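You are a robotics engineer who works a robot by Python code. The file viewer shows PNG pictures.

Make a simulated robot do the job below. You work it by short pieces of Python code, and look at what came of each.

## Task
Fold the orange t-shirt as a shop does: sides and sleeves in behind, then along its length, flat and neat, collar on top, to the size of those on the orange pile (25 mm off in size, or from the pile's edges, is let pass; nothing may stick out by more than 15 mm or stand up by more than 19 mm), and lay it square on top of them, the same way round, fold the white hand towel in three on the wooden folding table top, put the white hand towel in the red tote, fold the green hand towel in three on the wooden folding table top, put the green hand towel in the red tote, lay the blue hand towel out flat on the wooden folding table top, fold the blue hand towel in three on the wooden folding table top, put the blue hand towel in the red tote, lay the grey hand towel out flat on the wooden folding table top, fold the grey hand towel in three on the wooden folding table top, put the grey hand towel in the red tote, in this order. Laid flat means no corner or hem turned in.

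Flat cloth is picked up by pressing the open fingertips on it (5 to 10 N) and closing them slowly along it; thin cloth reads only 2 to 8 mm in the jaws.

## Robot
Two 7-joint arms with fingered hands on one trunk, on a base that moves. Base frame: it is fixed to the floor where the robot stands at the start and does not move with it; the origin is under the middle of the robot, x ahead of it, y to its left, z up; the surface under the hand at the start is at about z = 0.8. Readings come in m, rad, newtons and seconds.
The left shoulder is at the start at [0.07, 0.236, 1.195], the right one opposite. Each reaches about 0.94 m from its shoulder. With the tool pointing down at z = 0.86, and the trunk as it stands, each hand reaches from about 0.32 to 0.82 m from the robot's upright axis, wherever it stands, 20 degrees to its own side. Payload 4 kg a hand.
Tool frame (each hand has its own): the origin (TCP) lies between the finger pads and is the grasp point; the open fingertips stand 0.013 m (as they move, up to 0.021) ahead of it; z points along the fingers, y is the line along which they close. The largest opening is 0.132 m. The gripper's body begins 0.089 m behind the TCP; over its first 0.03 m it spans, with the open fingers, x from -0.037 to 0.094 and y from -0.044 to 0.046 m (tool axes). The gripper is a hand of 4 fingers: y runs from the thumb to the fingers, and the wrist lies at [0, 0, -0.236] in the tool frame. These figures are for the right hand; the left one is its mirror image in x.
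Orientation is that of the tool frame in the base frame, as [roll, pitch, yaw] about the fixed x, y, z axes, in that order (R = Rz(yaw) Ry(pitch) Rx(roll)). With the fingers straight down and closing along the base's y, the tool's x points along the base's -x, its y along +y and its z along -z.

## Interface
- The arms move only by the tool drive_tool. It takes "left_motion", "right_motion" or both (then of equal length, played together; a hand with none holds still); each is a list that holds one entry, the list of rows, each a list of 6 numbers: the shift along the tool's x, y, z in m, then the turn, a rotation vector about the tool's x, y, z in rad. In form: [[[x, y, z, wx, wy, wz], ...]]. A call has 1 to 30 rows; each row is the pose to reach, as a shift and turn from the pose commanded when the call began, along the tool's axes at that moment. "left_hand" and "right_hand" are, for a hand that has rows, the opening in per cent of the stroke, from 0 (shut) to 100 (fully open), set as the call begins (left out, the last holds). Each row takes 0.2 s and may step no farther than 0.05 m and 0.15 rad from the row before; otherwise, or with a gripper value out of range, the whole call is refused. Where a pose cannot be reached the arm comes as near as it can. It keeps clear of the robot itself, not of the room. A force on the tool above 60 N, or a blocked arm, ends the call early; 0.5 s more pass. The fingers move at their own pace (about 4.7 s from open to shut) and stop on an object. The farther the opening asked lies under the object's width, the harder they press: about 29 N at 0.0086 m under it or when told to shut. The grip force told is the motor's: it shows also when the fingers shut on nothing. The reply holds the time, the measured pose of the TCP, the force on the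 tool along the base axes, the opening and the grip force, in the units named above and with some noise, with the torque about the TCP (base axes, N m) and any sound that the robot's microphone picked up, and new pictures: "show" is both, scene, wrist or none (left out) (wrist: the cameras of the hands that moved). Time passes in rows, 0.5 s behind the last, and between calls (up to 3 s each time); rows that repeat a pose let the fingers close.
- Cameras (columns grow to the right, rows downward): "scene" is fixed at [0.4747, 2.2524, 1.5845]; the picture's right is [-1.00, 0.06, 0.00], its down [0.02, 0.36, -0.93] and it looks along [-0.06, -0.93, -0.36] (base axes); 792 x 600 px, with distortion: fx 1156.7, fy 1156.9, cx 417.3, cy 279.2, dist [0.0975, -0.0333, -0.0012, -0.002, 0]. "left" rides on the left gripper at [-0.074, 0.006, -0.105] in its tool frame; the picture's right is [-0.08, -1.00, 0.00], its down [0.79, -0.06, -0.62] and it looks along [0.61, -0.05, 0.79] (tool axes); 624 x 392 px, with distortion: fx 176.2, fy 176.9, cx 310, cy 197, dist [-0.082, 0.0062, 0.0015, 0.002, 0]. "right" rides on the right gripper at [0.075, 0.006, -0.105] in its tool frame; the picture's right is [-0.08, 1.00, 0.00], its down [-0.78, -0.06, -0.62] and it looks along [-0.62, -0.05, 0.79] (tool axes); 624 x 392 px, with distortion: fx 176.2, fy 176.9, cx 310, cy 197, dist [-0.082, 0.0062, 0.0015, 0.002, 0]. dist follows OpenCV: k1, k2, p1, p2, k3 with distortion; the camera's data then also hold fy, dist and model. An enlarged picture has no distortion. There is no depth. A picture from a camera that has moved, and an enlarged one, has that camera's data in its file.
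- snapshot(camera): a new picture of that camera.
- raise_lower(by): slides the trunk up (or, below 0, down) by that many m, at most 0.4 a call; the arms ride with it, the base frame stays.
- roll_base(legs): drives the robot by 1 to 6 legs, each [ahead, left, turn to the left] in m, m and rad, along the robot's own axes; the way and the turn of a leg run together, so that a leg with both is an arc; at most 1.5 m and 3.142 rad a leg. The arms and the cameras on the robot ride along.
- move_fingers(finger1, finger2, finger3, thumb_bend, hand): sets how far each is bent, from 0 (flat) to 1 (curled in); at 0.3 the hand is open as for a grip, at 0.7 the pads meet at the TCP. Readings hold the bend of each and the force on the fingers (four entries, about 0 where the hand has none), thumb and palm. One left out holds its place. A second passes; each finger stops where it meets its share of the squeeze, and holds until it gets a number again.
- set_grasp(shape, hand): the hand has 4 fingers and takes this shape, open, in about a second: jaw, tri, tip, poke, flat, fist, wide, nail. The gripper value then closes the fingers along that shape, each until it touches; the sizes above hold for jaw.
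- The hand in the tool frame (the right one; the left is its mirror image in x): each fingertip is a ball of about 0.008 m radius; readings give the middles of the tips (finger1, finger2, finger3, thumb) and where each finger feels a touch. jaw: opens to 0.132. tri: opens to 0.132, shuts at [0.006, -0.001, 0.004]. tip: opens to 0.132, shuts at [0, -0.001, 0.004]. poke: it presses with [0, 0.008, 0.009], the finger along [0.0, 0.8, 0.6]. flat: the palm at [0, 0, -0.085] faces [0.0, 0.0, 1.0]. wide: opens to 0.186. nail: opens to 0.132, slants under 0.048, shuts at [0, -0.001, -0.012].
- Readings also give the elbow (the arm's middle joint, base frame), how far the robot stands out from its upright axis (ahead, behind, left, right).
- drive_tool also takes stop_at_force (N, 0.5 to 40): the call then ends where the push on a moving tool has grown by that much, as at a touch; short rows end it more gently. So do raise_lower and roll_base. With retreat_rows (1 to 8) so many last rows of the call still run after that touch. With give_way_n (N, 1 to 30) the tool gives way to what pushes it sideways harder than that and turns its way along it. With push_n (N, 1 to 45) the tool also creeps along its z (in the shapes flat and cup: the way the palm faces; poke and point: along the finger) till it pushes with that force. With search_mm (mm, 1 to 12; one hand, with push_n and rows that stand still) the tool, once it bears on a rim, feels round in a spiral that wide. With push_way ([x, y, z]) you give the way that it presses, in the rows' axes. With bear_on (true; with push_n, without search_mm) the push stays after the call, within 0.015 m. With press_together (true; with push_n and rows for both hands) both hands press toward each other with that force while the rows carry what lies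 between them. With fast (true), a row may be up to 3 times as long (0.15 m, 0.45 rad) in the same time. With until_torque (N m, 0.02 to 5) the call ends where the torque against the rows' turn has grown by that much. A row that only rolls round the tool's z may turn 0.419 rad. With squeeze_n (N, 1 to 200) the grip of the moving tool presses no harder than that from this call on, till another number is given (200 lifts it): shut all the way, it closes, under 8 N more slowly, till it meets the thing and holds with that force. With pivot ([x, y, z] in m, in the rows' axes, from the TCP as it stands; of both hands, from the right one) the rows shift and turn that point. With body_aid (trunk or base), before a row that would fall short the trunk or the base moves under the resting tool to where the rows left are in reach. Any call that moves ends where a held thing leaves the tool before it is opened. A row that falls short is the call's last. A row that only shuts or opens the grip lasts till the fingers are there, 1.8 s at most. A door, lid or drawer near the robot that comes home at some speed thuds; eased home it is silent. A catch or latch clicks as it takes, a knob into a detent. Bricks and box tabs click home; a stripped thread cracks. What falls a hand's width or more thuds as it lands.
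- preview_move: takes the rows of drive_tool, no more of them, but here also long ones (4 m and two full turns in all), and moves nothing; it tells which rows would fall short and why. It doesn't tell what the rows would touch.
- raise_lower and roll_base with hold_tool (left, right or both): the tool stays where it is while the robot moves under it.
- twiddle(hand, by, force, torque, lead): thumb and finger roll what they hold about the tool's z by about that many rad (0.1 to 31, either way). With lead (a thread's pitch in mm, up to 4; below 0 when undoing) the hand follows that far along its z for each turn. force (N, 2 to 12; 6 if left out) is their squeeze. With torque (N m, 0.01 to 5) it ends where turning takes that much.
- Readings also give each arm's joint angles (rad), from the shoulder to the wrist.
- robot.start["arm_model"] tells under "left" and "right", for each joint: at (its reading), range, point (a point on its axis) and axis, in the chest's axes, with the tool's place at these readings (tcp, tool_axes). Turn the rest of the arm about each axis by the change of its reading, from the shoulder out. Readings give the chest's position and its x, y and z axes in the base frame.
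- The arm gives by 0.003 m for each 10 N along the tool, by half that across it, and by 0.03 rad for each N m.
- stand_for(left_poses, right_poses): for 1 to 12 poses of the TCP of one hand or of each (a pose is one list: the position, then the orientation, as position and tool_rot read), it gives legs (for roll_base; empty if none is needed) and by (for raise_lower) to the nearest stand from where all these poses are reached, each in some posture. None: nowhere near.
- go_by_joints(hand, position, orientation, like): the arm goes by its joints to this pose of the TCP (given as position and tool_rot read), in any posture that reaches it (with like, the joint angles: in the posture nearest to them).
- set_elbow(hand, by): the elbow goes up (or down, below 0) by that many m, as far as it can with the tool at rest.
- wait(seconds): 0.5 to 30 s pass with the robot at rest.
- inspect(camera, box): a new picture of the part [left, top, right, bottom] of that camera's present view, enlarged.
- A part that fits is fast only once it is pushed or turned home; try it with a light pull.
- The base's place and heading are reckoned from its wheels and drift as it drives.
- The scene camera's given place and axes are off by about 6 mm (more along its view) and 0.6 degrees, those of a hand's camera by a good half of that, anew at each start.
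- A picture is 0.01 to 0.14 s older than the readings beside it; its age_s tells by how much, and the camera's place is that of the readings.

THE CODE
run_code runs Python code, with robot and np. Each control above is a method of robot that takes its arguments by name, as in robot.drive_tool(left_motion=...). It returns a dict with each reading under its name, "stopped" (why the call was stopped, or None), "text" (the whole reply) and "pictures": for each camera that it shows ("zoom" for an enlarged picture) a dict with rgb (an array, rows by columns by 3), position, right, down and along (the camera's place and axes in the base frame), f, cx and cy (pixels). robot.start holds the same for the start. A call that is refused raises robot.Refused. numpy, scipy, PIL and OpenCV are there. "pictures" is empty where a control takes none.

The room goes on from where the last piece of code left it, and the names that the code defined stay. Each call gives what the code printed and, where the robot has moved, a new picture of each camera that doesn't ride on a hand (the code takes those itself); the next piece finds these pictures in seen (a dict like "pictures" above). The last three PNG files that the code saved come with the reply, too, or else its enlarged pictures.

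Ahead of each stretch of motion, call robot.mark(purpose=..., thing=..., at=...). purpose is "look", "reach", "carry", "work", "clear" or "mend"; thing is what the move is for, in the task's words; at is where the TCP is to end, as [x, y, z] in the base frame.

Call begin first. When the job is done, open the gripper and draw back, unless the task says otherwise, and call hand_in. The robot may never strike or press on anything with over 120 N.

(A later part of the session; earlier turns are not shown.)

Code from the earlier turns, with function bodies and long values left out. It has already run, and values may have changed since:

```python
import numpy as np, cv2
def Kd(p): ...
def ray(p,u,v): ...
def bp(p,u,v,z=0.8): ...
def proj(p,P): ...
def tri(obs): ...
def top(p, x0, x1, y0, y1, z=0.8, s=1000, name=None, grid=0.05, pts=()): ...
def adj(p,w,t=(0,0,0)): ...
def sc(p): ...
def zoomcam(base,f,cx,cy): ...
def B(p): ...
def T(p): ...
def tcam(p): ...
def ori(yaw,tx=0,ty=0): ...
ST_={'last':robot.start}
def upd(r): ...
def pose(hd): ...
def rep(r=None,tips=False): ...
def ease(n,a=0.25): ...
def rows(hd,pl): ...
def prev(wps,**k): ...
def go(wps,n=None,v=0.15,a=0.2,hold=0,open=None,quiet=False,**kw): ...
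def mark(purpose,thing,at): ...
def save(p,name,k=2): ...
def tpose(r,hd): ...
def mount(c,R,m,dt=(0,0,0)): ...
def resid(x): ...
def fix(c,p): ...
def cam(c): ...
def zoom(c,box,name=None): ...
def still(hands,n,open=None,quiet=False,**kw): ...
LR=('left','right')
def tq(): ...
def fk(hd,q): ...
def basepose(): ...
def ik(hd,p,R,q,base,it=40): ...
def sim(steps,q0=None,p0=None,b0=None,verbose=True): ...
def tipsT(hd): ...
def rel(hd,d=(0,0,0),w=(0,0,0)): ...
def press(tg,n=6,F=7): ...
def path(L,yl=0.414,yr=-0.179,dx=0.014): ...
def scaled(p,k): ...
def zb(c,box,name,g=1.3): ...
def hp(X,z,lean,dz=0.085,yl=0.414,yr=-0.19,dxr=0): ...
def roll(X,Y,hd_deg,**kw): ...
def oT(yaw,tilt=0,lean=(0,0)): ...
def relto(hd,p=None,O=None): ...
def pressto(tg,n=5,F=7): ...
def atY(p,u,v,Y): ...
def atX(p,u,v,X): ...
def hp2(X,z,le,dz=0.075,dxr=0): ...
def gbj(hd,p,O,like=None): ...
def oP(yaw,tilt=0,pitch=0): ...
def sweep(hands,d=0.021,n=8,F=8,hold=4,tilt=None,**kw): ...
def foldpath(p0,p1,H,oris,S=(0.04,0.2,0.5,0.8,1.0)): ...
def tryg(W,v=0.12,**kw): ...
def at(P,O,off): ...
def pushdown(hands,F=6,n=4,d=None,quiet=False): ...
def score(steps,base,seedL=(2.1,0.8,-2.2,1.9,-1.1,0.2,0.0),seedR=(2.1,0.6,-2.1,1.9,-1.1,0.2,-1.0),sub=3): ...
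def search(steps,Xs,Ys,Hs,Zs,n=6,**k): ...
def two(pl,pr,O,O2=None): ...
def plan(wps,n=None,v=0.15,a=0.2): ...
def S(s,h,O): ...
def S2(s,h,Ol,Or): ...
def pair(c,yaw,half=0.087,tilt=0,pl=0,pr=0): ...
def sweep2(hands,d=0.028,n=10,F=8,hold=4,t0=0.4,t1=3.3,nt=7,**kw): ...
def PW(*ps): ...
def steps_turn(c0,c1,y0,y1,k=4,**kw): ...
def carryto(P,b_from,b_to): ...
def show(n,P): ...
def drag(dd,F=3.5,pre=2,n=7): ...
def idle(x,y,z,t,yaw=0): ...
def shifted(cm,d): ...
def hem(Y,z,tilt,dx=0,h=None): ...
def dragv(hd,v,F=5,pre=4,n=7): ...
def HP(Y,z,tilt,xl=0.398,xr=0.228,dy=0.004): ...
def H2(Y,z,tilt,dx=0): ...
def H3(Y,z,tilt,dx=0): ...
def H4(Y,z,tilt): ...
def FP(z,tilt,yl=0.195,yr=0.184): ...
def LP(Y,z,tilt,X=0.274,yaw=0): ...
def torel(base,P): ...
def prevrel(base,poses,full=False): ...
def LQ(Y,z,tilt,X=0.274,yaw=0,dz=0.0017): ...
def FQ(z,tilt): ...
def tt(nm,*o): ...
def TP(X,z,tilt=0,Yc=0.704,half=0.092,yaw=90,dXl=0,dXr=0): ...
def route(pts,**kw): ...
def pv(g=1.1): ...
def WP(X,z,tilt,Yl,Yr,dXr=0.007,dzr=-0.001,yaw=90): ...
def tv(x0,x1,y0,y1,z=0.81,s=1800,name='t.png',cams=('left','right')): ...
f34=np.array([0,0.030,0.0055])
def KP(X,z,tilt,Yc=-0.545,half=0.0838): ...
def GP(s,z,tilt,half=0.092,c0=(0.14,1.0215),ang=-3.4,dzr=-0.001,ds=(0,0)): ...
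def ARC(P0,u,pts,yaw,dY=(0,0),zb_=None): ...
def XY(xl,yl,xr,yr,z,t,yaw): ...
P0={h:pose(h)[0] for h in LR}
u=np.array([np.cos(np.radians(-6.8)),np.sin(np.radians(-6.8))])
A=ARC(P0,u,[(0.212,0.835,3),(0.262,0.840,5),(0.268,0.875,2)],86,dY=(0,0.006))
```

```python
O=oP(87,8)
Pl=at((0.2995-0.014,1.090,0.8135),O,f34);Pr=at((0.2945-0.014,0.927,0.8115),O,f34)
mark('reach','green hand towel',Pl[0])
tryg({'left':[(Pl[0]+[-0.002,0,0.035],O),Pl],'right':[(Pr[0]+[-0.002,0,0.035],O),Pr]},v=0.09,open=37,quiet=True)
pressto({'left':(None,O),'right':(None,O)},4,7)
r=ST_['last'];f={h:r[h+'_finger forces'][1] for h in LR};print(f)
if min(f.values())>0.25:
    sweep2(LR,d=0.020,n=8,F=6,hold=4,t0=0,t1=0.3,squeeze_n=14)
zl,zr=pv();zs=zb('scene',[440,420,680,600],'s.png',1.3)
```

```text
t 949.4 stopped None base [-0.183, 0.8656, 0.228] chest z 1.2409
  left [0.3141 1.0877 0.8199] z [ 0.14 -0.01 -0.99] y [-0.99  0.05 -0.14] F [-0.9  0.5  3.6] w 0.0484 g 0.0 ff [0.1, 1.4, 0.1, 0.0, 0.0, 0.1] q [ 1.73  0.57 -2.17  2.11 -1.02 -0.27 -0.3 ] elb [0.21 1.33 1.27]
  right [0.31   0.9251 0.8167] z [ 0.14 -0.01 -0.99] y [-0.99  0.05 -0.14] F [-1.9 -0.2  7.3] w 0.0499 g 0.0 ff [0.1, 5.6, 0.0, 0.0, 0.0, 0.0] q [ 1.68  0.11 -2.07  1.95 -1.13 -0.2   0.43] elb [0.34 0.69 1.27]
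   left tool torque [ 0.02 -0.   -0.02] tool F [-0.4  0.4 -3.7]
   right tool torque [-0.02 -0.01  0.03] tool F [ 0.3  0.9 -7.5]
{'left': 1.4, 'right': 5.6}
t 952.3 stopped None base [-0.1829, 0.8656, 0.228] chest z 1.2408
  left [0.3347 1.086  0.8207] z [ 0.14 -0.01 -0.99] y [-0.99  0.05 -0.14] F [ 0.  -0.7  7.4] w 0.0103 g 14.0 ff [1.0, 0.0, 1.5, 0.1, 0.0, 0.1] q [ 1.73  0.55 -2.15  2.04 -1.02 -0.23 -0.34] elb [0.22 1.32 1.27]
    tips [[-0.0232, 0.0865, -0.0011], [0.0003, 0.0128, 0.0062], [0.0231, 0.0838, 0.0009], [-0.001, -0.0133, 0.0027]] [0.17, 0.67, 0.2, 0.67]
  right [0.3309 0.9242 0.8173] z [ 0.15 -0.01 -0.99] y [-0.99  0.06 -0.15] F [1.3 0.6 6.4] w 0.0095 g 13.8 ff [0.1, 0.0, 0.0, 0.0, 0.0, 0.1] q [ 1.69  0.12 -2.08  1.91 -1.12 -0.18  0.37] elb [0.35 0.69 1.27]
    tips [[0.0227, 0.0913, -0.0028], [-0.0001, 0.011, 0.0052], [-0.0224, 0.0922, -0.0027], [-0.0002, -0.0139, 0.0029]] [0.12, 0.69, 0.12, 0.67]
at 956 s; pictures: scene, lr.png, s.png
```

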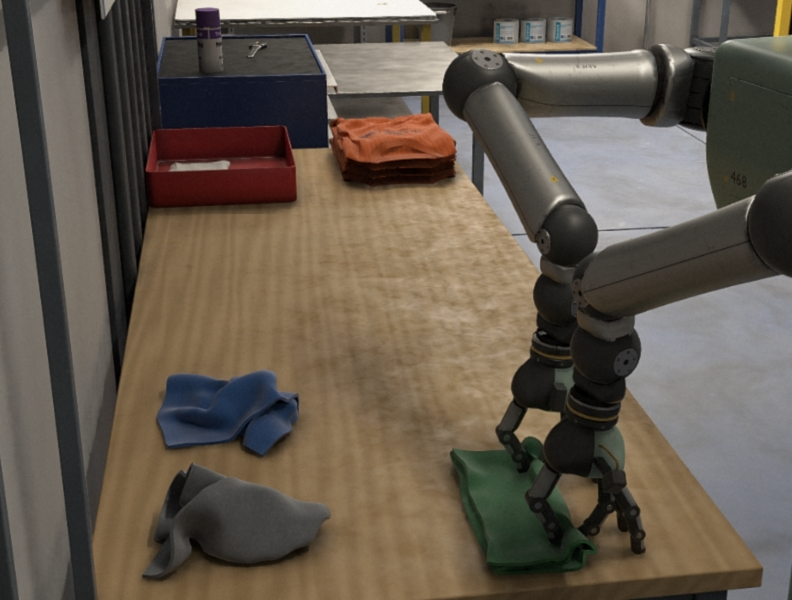

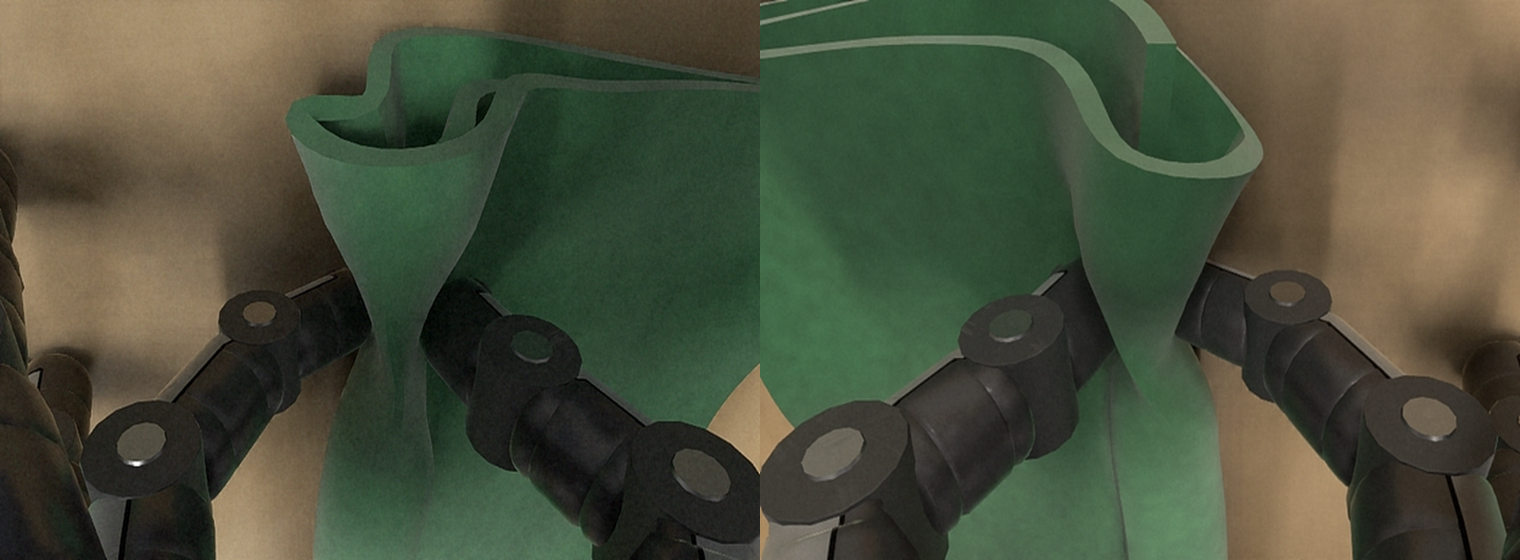

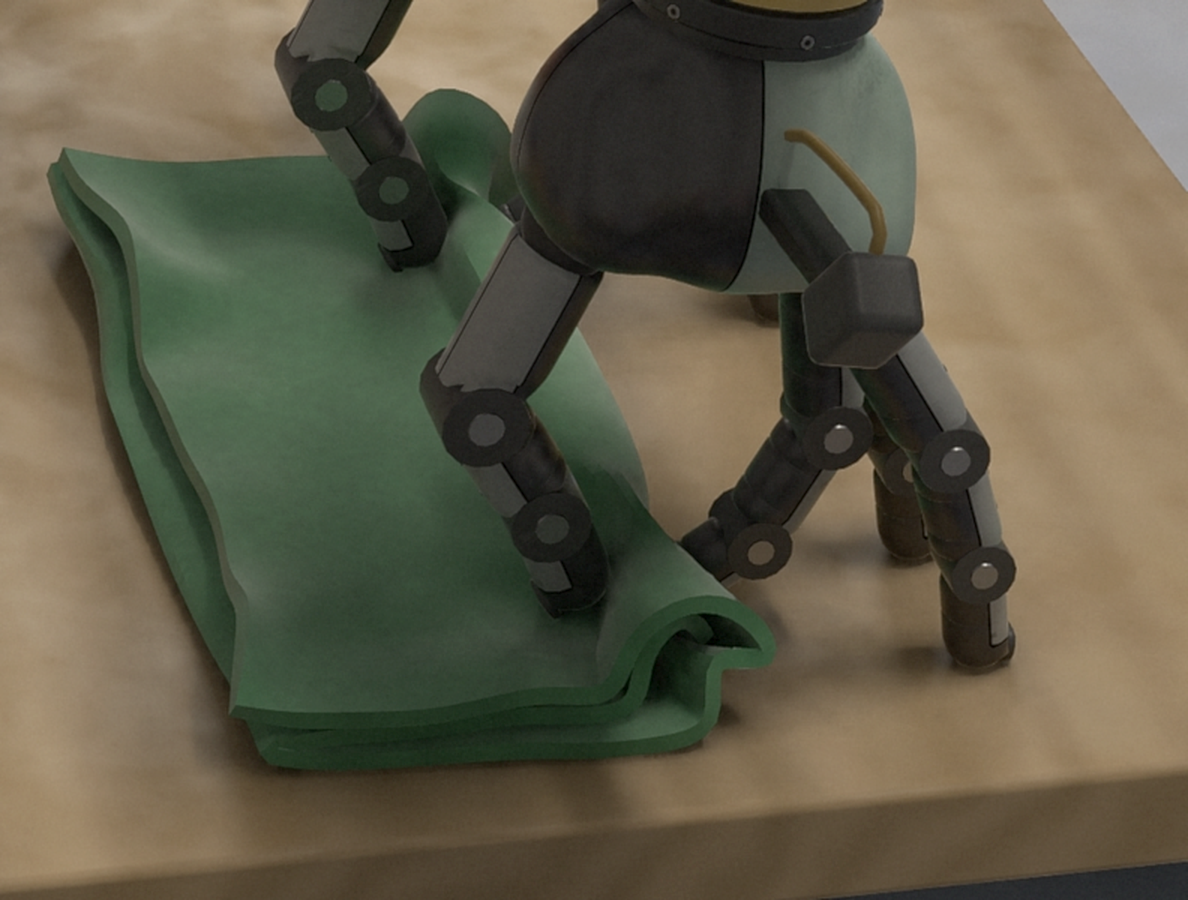

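```python
def CP(X,Y,z,tilt,yaw,half):
    w=np.array([np.cos(np.radians(yaw)),np.sin(np.radians(yaw)),0]);c=np.array([X,Y,z])
    return {'left':(c+w*half,oP(yaw,tilt)),'right':(c-w*half-[0,0,0.002],oP(yaw,tilt))}
mark('carry','green hand towel',(0.705,-0.55,0.85))
tryg(PW(CP(0.343,1.004,0.85,8,88.5,0.081),CP(0.40,0.995,0.915,6,90,0.0805),CP(0.45,0.965,0.985,6,94,0.0805),CP(0.50,0.932,1.05,10,97.8,0.0805)),v=0.15)
zs=zb('scene',[270,200,570,425],'s.png',1.2)
r=ST_['last'];assert min(r['left_width'],r['right_width'])>0.005
route([(-0.025,-0.47,0)])
zl=zb('left',None,'l.png',1.1);zr=zb('right',None,'r.png',1.1)
```

```text
t 960.0 stopped None base [-0.183, 0.8656, 0.228] chest z 1.2395
  left [0.489  1.0109 1.0482] z [ 0.18  0.03 -0.98] y [-0.97 -0.14 -0.18] F [-0.4  0.2  1. ] w 0.0097 g 14.0 ff [0.0, 0.0, 0.0, 0.0, 0.0, 0.0] q [ 2.09  0.21 -1.99  1.52 -1.24  0.34 -0.27] elb [0.23 1.21 1.4 ]
  right [0.5116 0.8529 1.0457] z [ 0.17  0.02 -0.99] y [-0.98 -0.14 -0.17] F [ 0.1  0.2 -0.4] w 0.0086 g 14.5 ff [0.1, 0.1, 0.0, 0.1, 0.1, 0.0] q [ 2.1   0.35 -2.    1.59 -1.26  0.32 -0.36] elb [0.31 0.6  1.4 ]
t 967.6 stopped None base [0.0191, -0.5158, 0.081] chest z 1.2395
  left [ 0.5797 -0.4672  1.0482] z [ 0.18  0.   -0.98] y [-0.98  0.01 -0.18] F [-0.1 -0.2  1.1] w 0.0097 g 14.0 ff [0.1, 0.0, 0.1, 0.1, 0.0, 0.0] q [ 2.09  0.21 -1.99  1.52 -1.24  0.34 -0.27] elb [ 0.35 -0.24  1.4 ]
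  right [ 0.5785 -0.6279  1.0453] z [ 0.17 -0.01 -0.99] y [-0.99  0.   -0.17] F [-0.2  0.5 -0.7] w 0.0086 g 14.3 ff [0.0, 0.0, 0.0, 0.1, 0.1, 0.0] q [ 2.1   0.35 -2.01  1.59 -1.26  0.32 -0.36] elb [ 0.34 -0.85  1.4 ]
base now [-0.028 -0.515 -0.609  1.24 ]
at 968 s; pictures: scene, s.png, l.png, r.png
```

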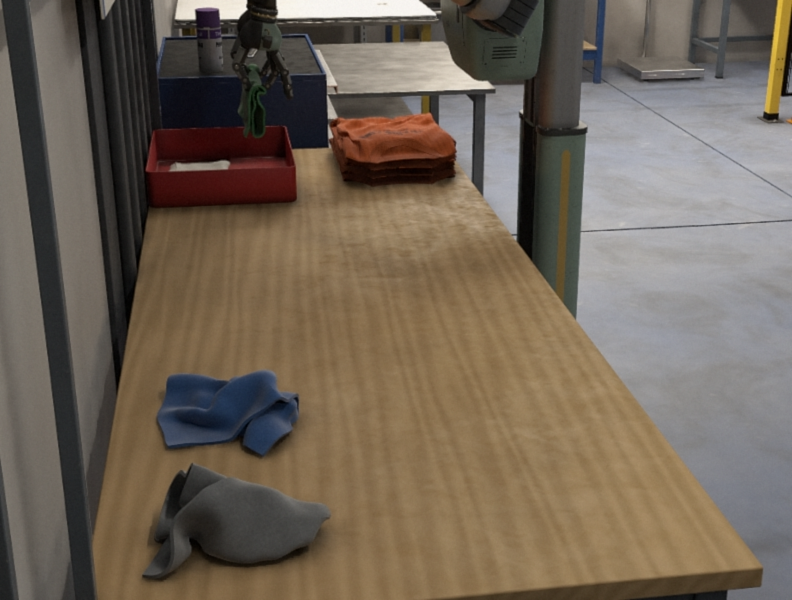

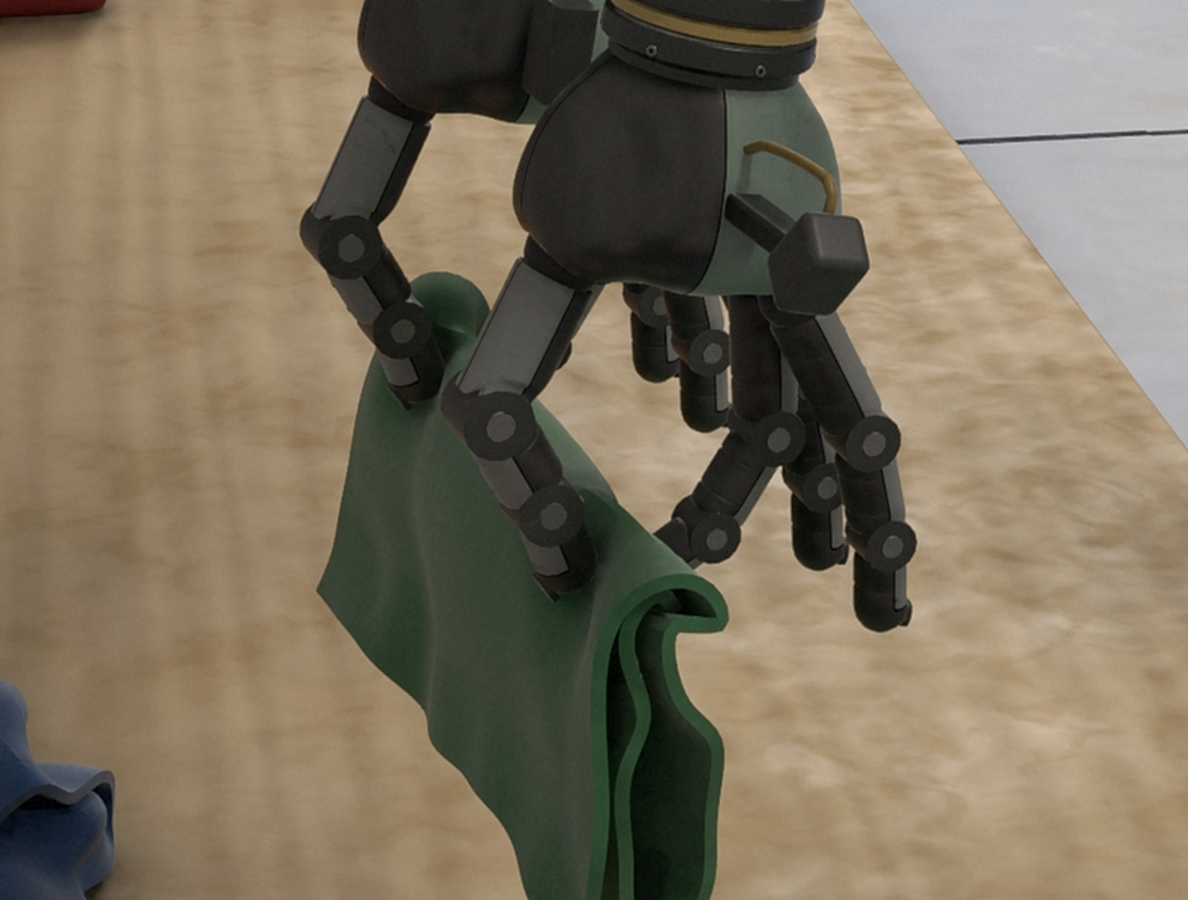

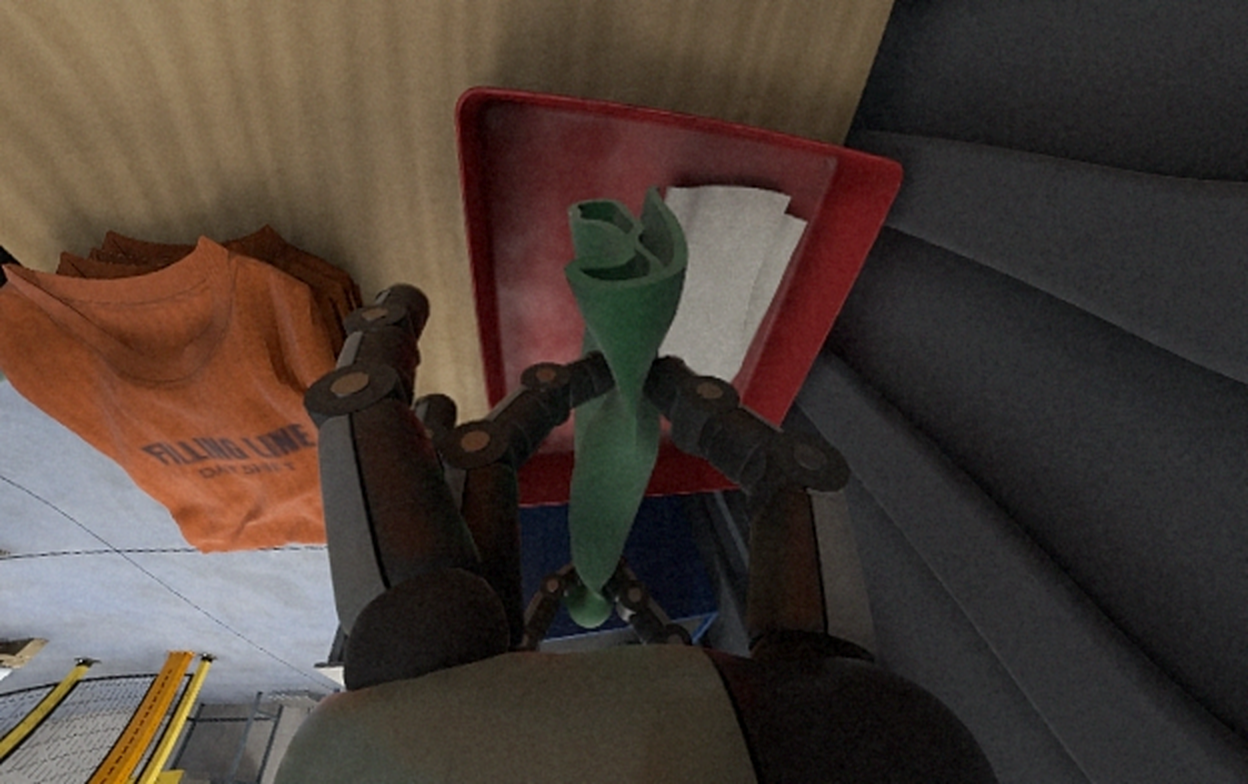

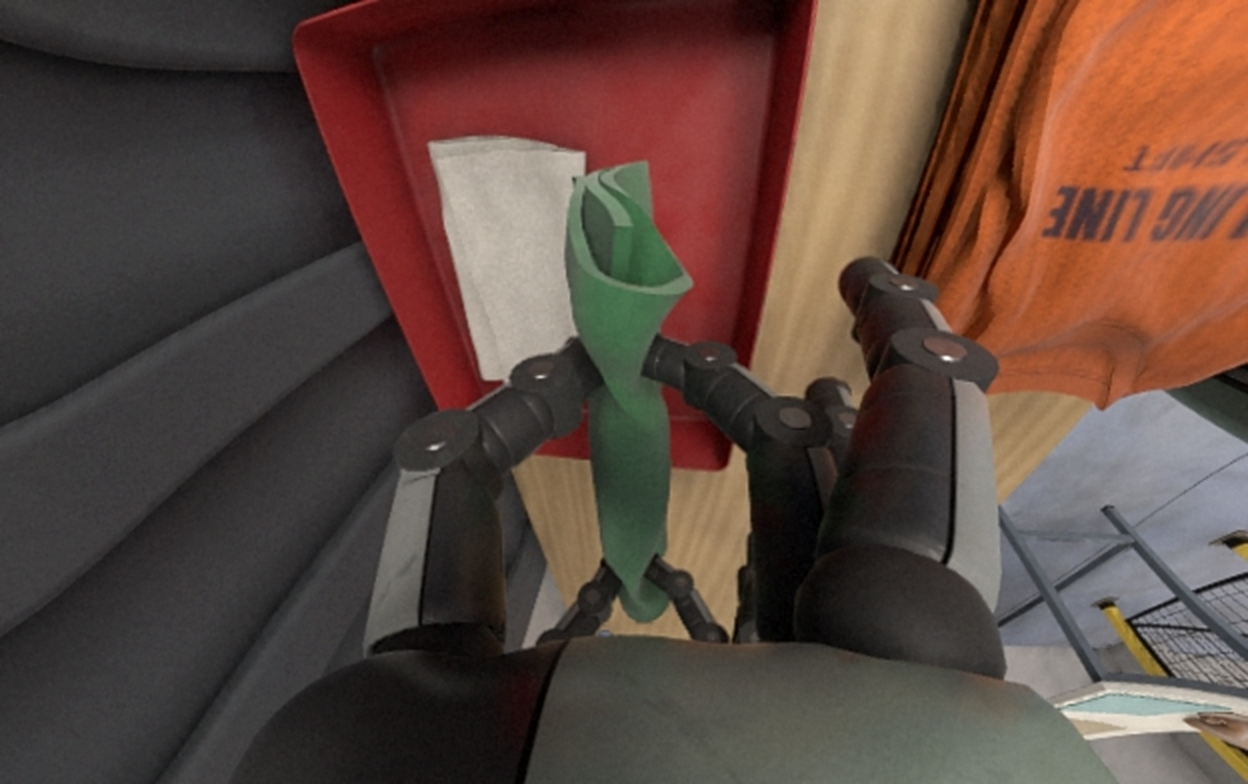

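```python
print('L rim',[bp(zl,u,v,0.885).round(3).tolist() for u,v in [(458,110),(600,103),(860,155),(902,175),(800,390),(650,497)]])
print('R rim',[bp(zr,u,v,0.885).round(3).tolist() for u,v in [(816,5),(760,330),(732,458),(700,470),(293,40),(380,280),(435,405)]])
print('white L',[bp(zl,u,v,0.82).round(3).tolist() for u,v in [(668,187),(790,196),(806,221)]],'R',[bp(zr,u,v,0.82).round(3).tolist() for u,v in [(430,143),(585,152),(482,378)]])
zs=zb('scene',[195,35,335,175],'s.png',1.4)
print(proj(zs,tipsT('left')).round(0))
```

```text
L rim [[0.503, -0.385, 0.885], [0.587, -0.378, 0.885], [0.785, -0.386, 0.885], [0.832, -0.394, 0.885], [0.825, -0.612, 0.885], [0.671, -0.779, 0.885]]
R rim [[0.494, -0.751, 0.885], [0.5, -0.558, 0.885], [0.505, -0.407, 0.885], [0.537, -0.384, 0.885], [0.826, -0.787, 0.885], [0.835, -0.609, 0.885], [0.841, -0.46, 0.885]]
white L [[0.658, -0.43, 0.82], [0.78, -0.428, 0.82], [0.807, -0.448, 0.82]] R [[0.783, -0.708, 0.82], [0.643, -0.685, 0.82], [0.816, -0.453, 0.82]]
[[847. 373.]
 [666. 336.]
 [842. 348.]
 [591. 318.]]
at 968 s; pictures: s.png
```

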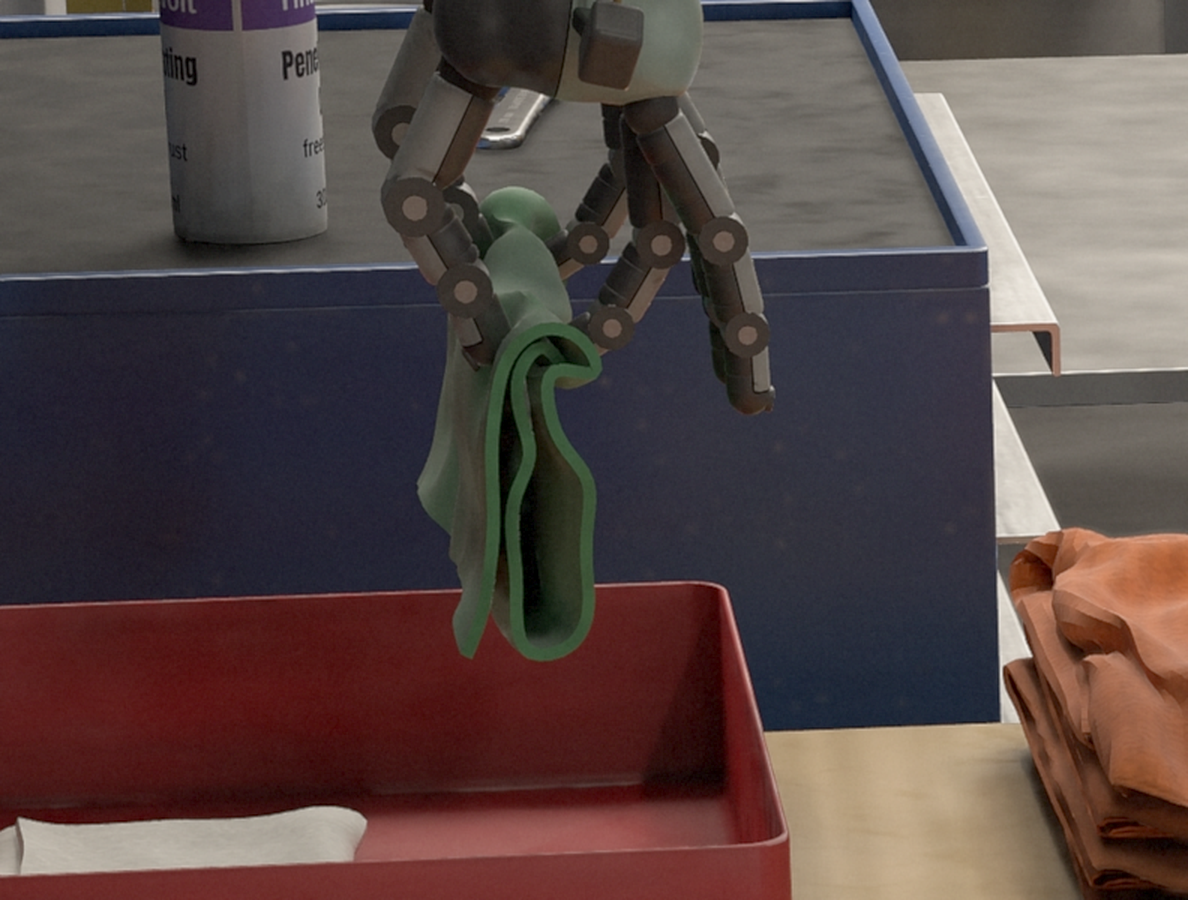

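```python
Yc=-0.568;H=0.0803;YW=88.5
tryg(PW(CP(0.69,-0.56,1.03,18,YW,H),CP(0.765,Yc,0.985,26,YW,H),CP(0.786,Yc,0.935,28,YW,H)),v=0.14,quiet=True)
zs=zb('scene',[135,60,315,195],'s.png',1.3)
tryg(PW(CP(0.780,Yc,0.920,26,YW,H),CP(0.753,Yc,0.904,22,YW,H),CP(0.724,Yc,0.880,18,YW,H),CP(0.703,Yc,0.850,14,YW,H)),v=0.09)
zl=zb('left',[170,50,470,250],'l.png',1.4);zr=zb('right',[160,45,460,245],'r.png',1.3)
```

```text
t 974.2 stopped None base [0.0191, -0.5158, 0.081] chest z 1.2397
  left [ 0.7038 -0.4872  0.8499] z [ 0.24 -0.01 -0.97] y [-0.97  0.03 -0.24] F [-0.1 -1.4  1.4] w 0.0097 g 14.1 ff [0.0, 0.0, 0.0, 0.1, 0.0, 0.0] q [ 1.63 -0.08 -2.21  0.78 -0.97  0.28 -0.57] elb [ 0.39 -0.34  1.24]
  right [ 0.7022 -0.6479  0.8472] z [ 0.25 -0.   -0.97] y [-0.97  0.02 -0.25] F [0.3 1.5 0.1] w 0.0079 g 13.8 ff [0.0, 0.1, 0.0, 0.1, 0.0, 0.0] q [ 1.67  0.17 -2.19  1.01 -0.93  0.19 -0.6 ] elb [ 0.39 -0.78  1.26]
at 974 s; pictures: scene, s.png, l.png, r.png
```

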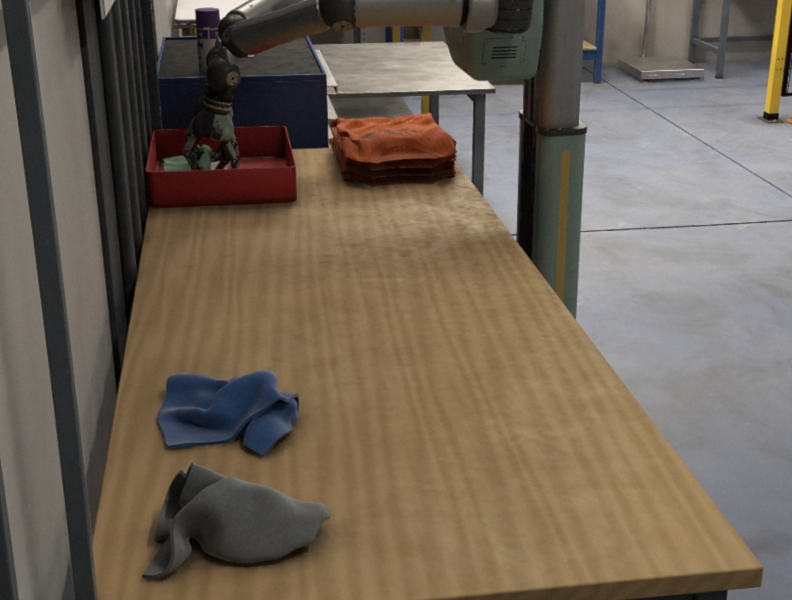

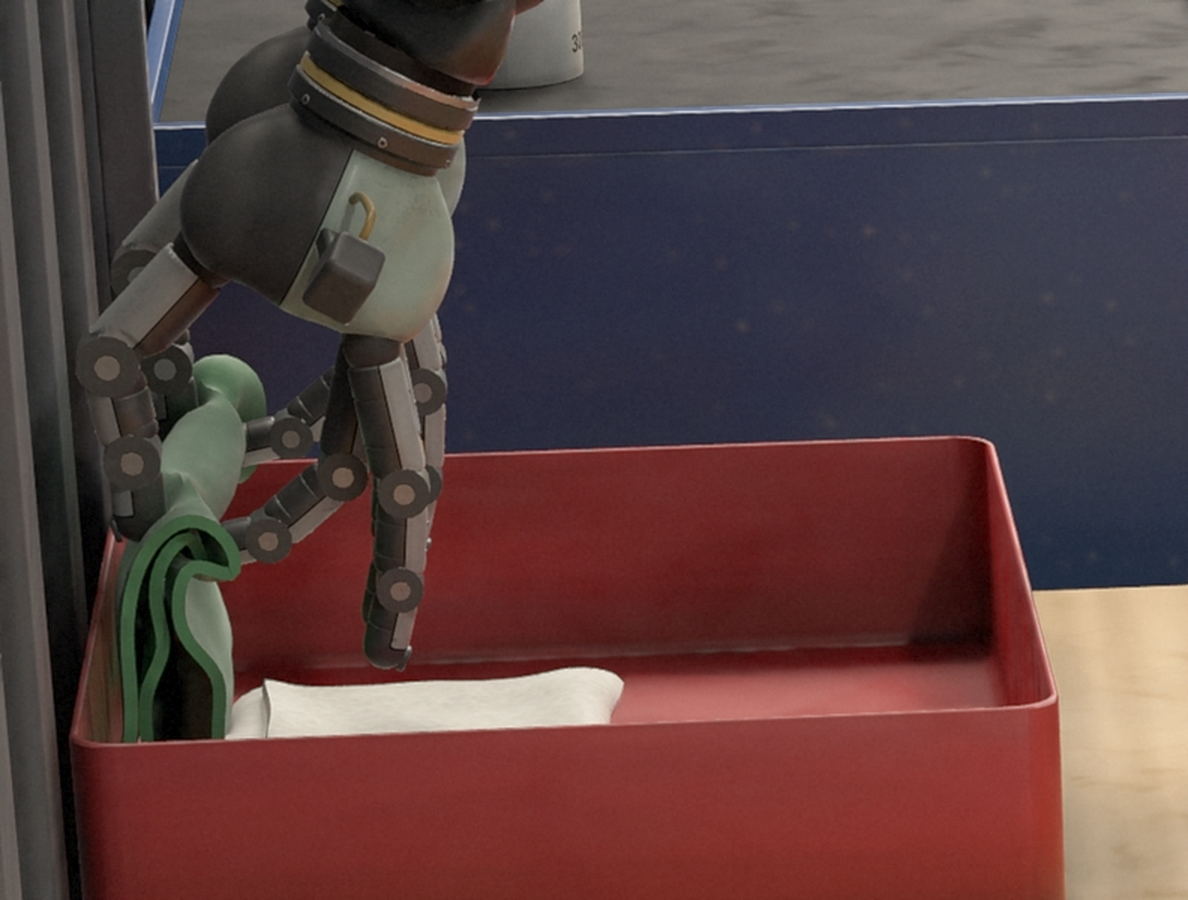

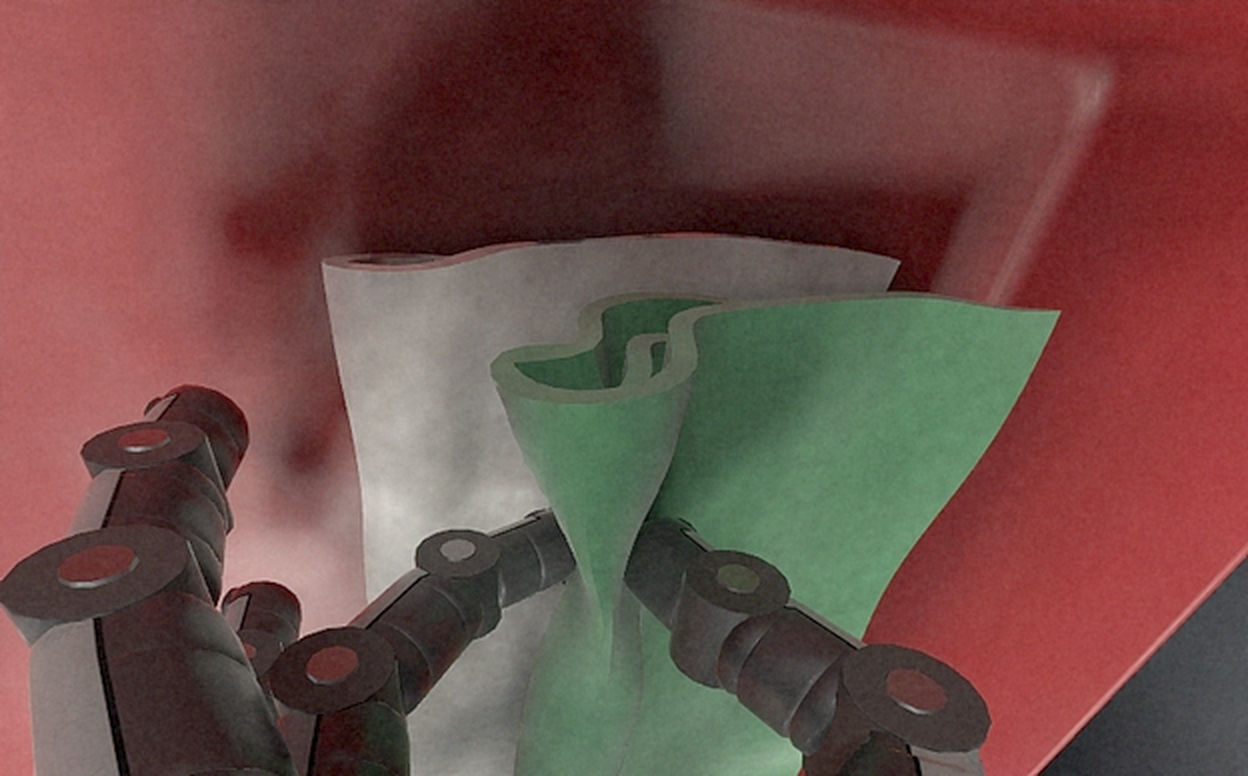

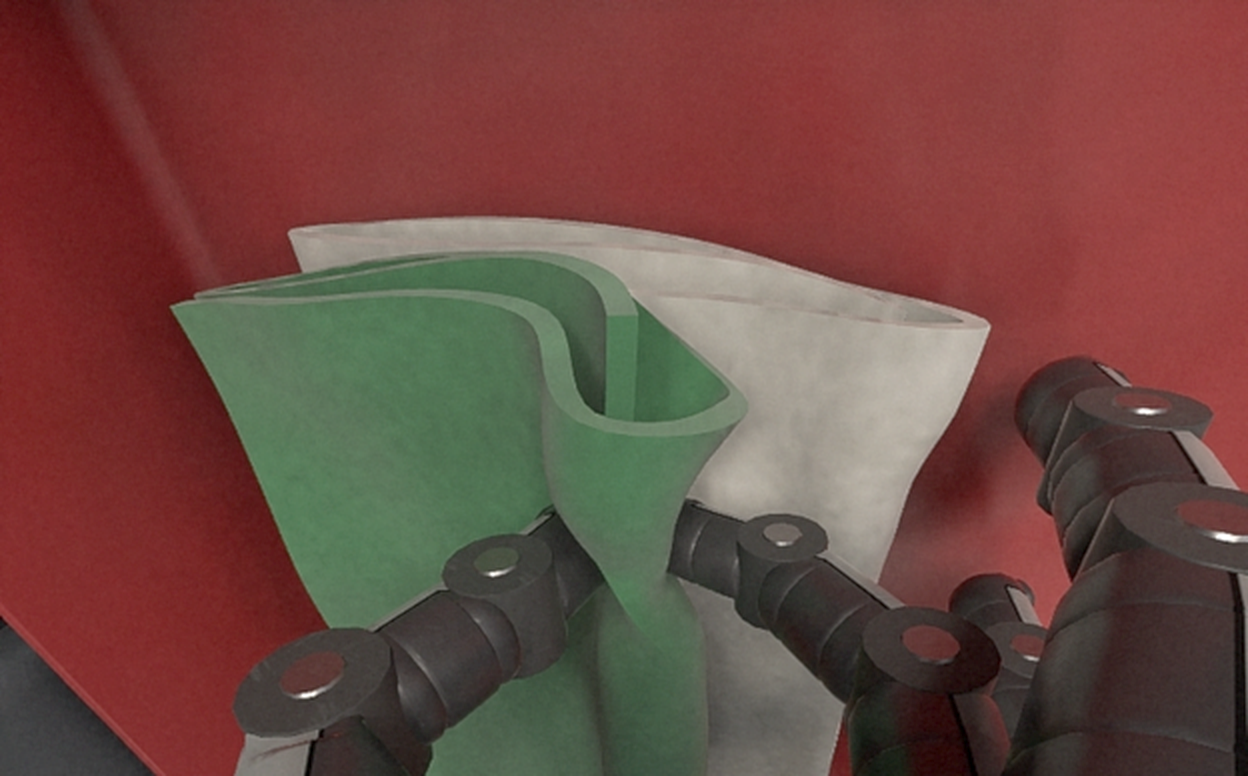

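```python
mark('clear','green hand towel',(0.60,-0.53,1.0))
go(PW(CP(0.698,Yc,0.853,8,YW,H)),n=4,open=45,quiet=True,squeeze_n=200)
tryg(PW(CP(0.672,Yc,0.862,3,YW,H),CP(0.645,Yc+0.005,0.91,2,YW,0.083),CP(0.60,-0.525,1.02,0,90,0.09)),v=0.14)
tv(0.46,0.88,-0.82,-0.34,z=0.835,s=1500);zs=zb('scene',[135,110,315,220],'s.png',1.2)
```

```text
t 979.0 stopped None base [0.0191, -0.5158, 0.081] chest z 1.2389
  left [ 0.5984 -0.4344  1.0192] z [ 0. -0. -1.] y [-1.  0. -0.] F [-0.5 -0.2  1.1] w 0.0598 g 0.1 ff [0.1, 0.1, 0.0, 0.0, 0.0, 0.0] q [ 2.02  0.17 -2.09  1.26 -1.28  0.55 -0.5 ] elb [ 0.37 -0.25  1.37]
  right [ 0.5994 -0.6147  1.0188] z [-0.  0. -1.] y [-1.    0.01  0.  ] F [-0.1  0.8  0.1] w 0.0592 g 0.0 ff [0.0, 0.1, 0.1, 0.0, 0.0, 0.1] q [ 2.03  0.18 -2.11  1.27 -1.27  0.56 -0.52] elb [ 0.36 -0.79  1.38]
at 979 s; pictures: scene, t.png, s.png
```

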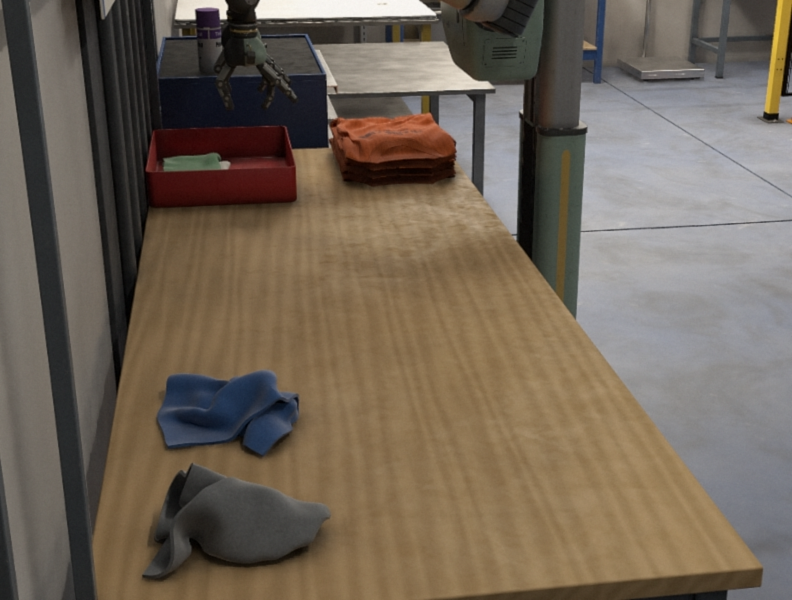

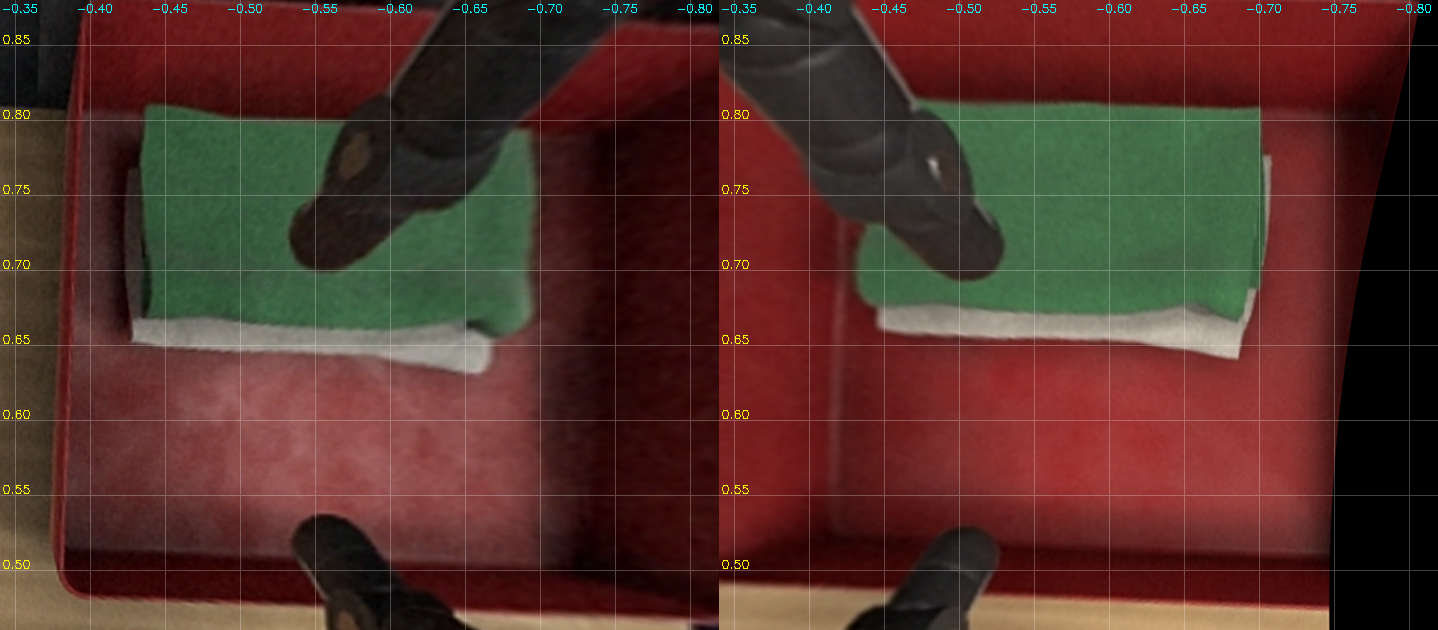

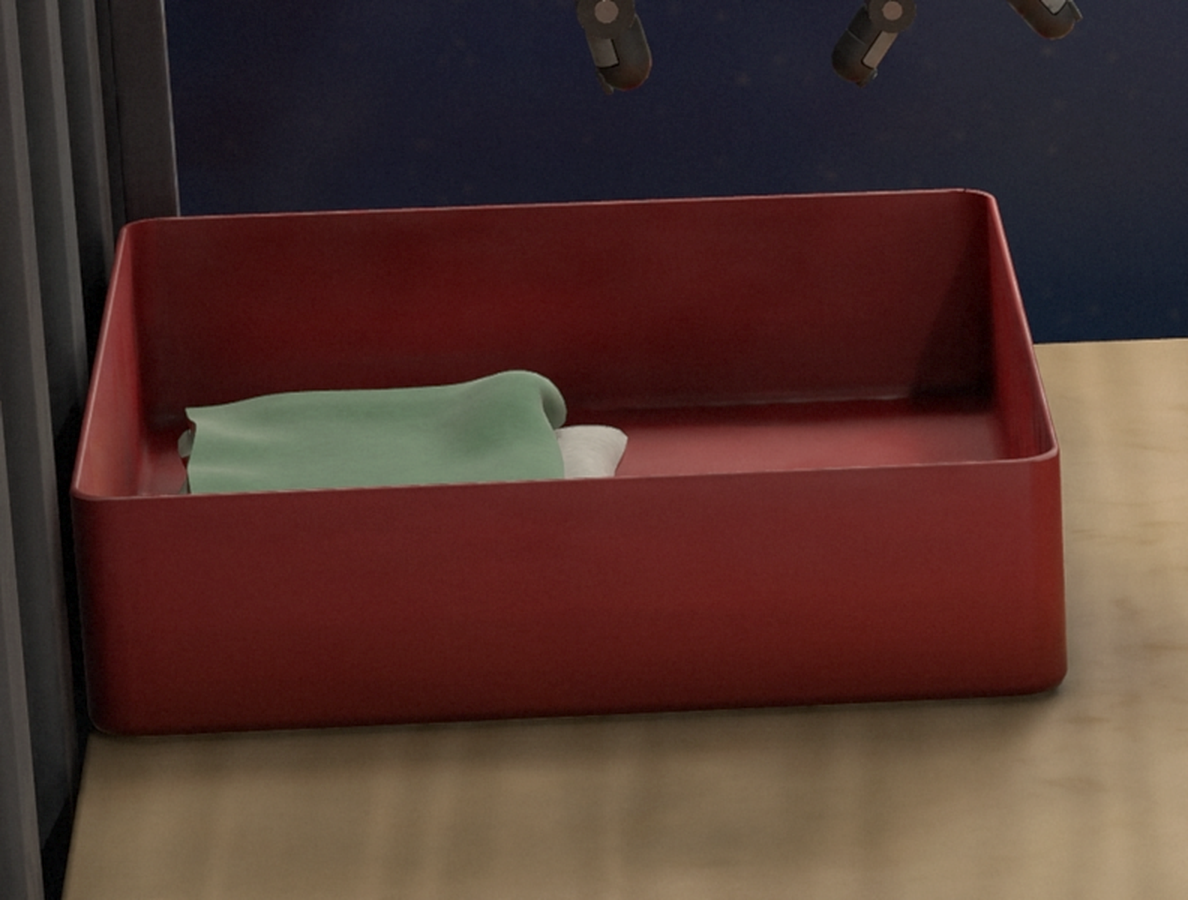

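```python
zsB=zb('scene',[145,350,310,474],'s.png',1.5)
zsG=zb('scene',[130,445,340,600],'s2.png',1.5)
```

```text
at 979 s; pictures: s.png, s2.png
```

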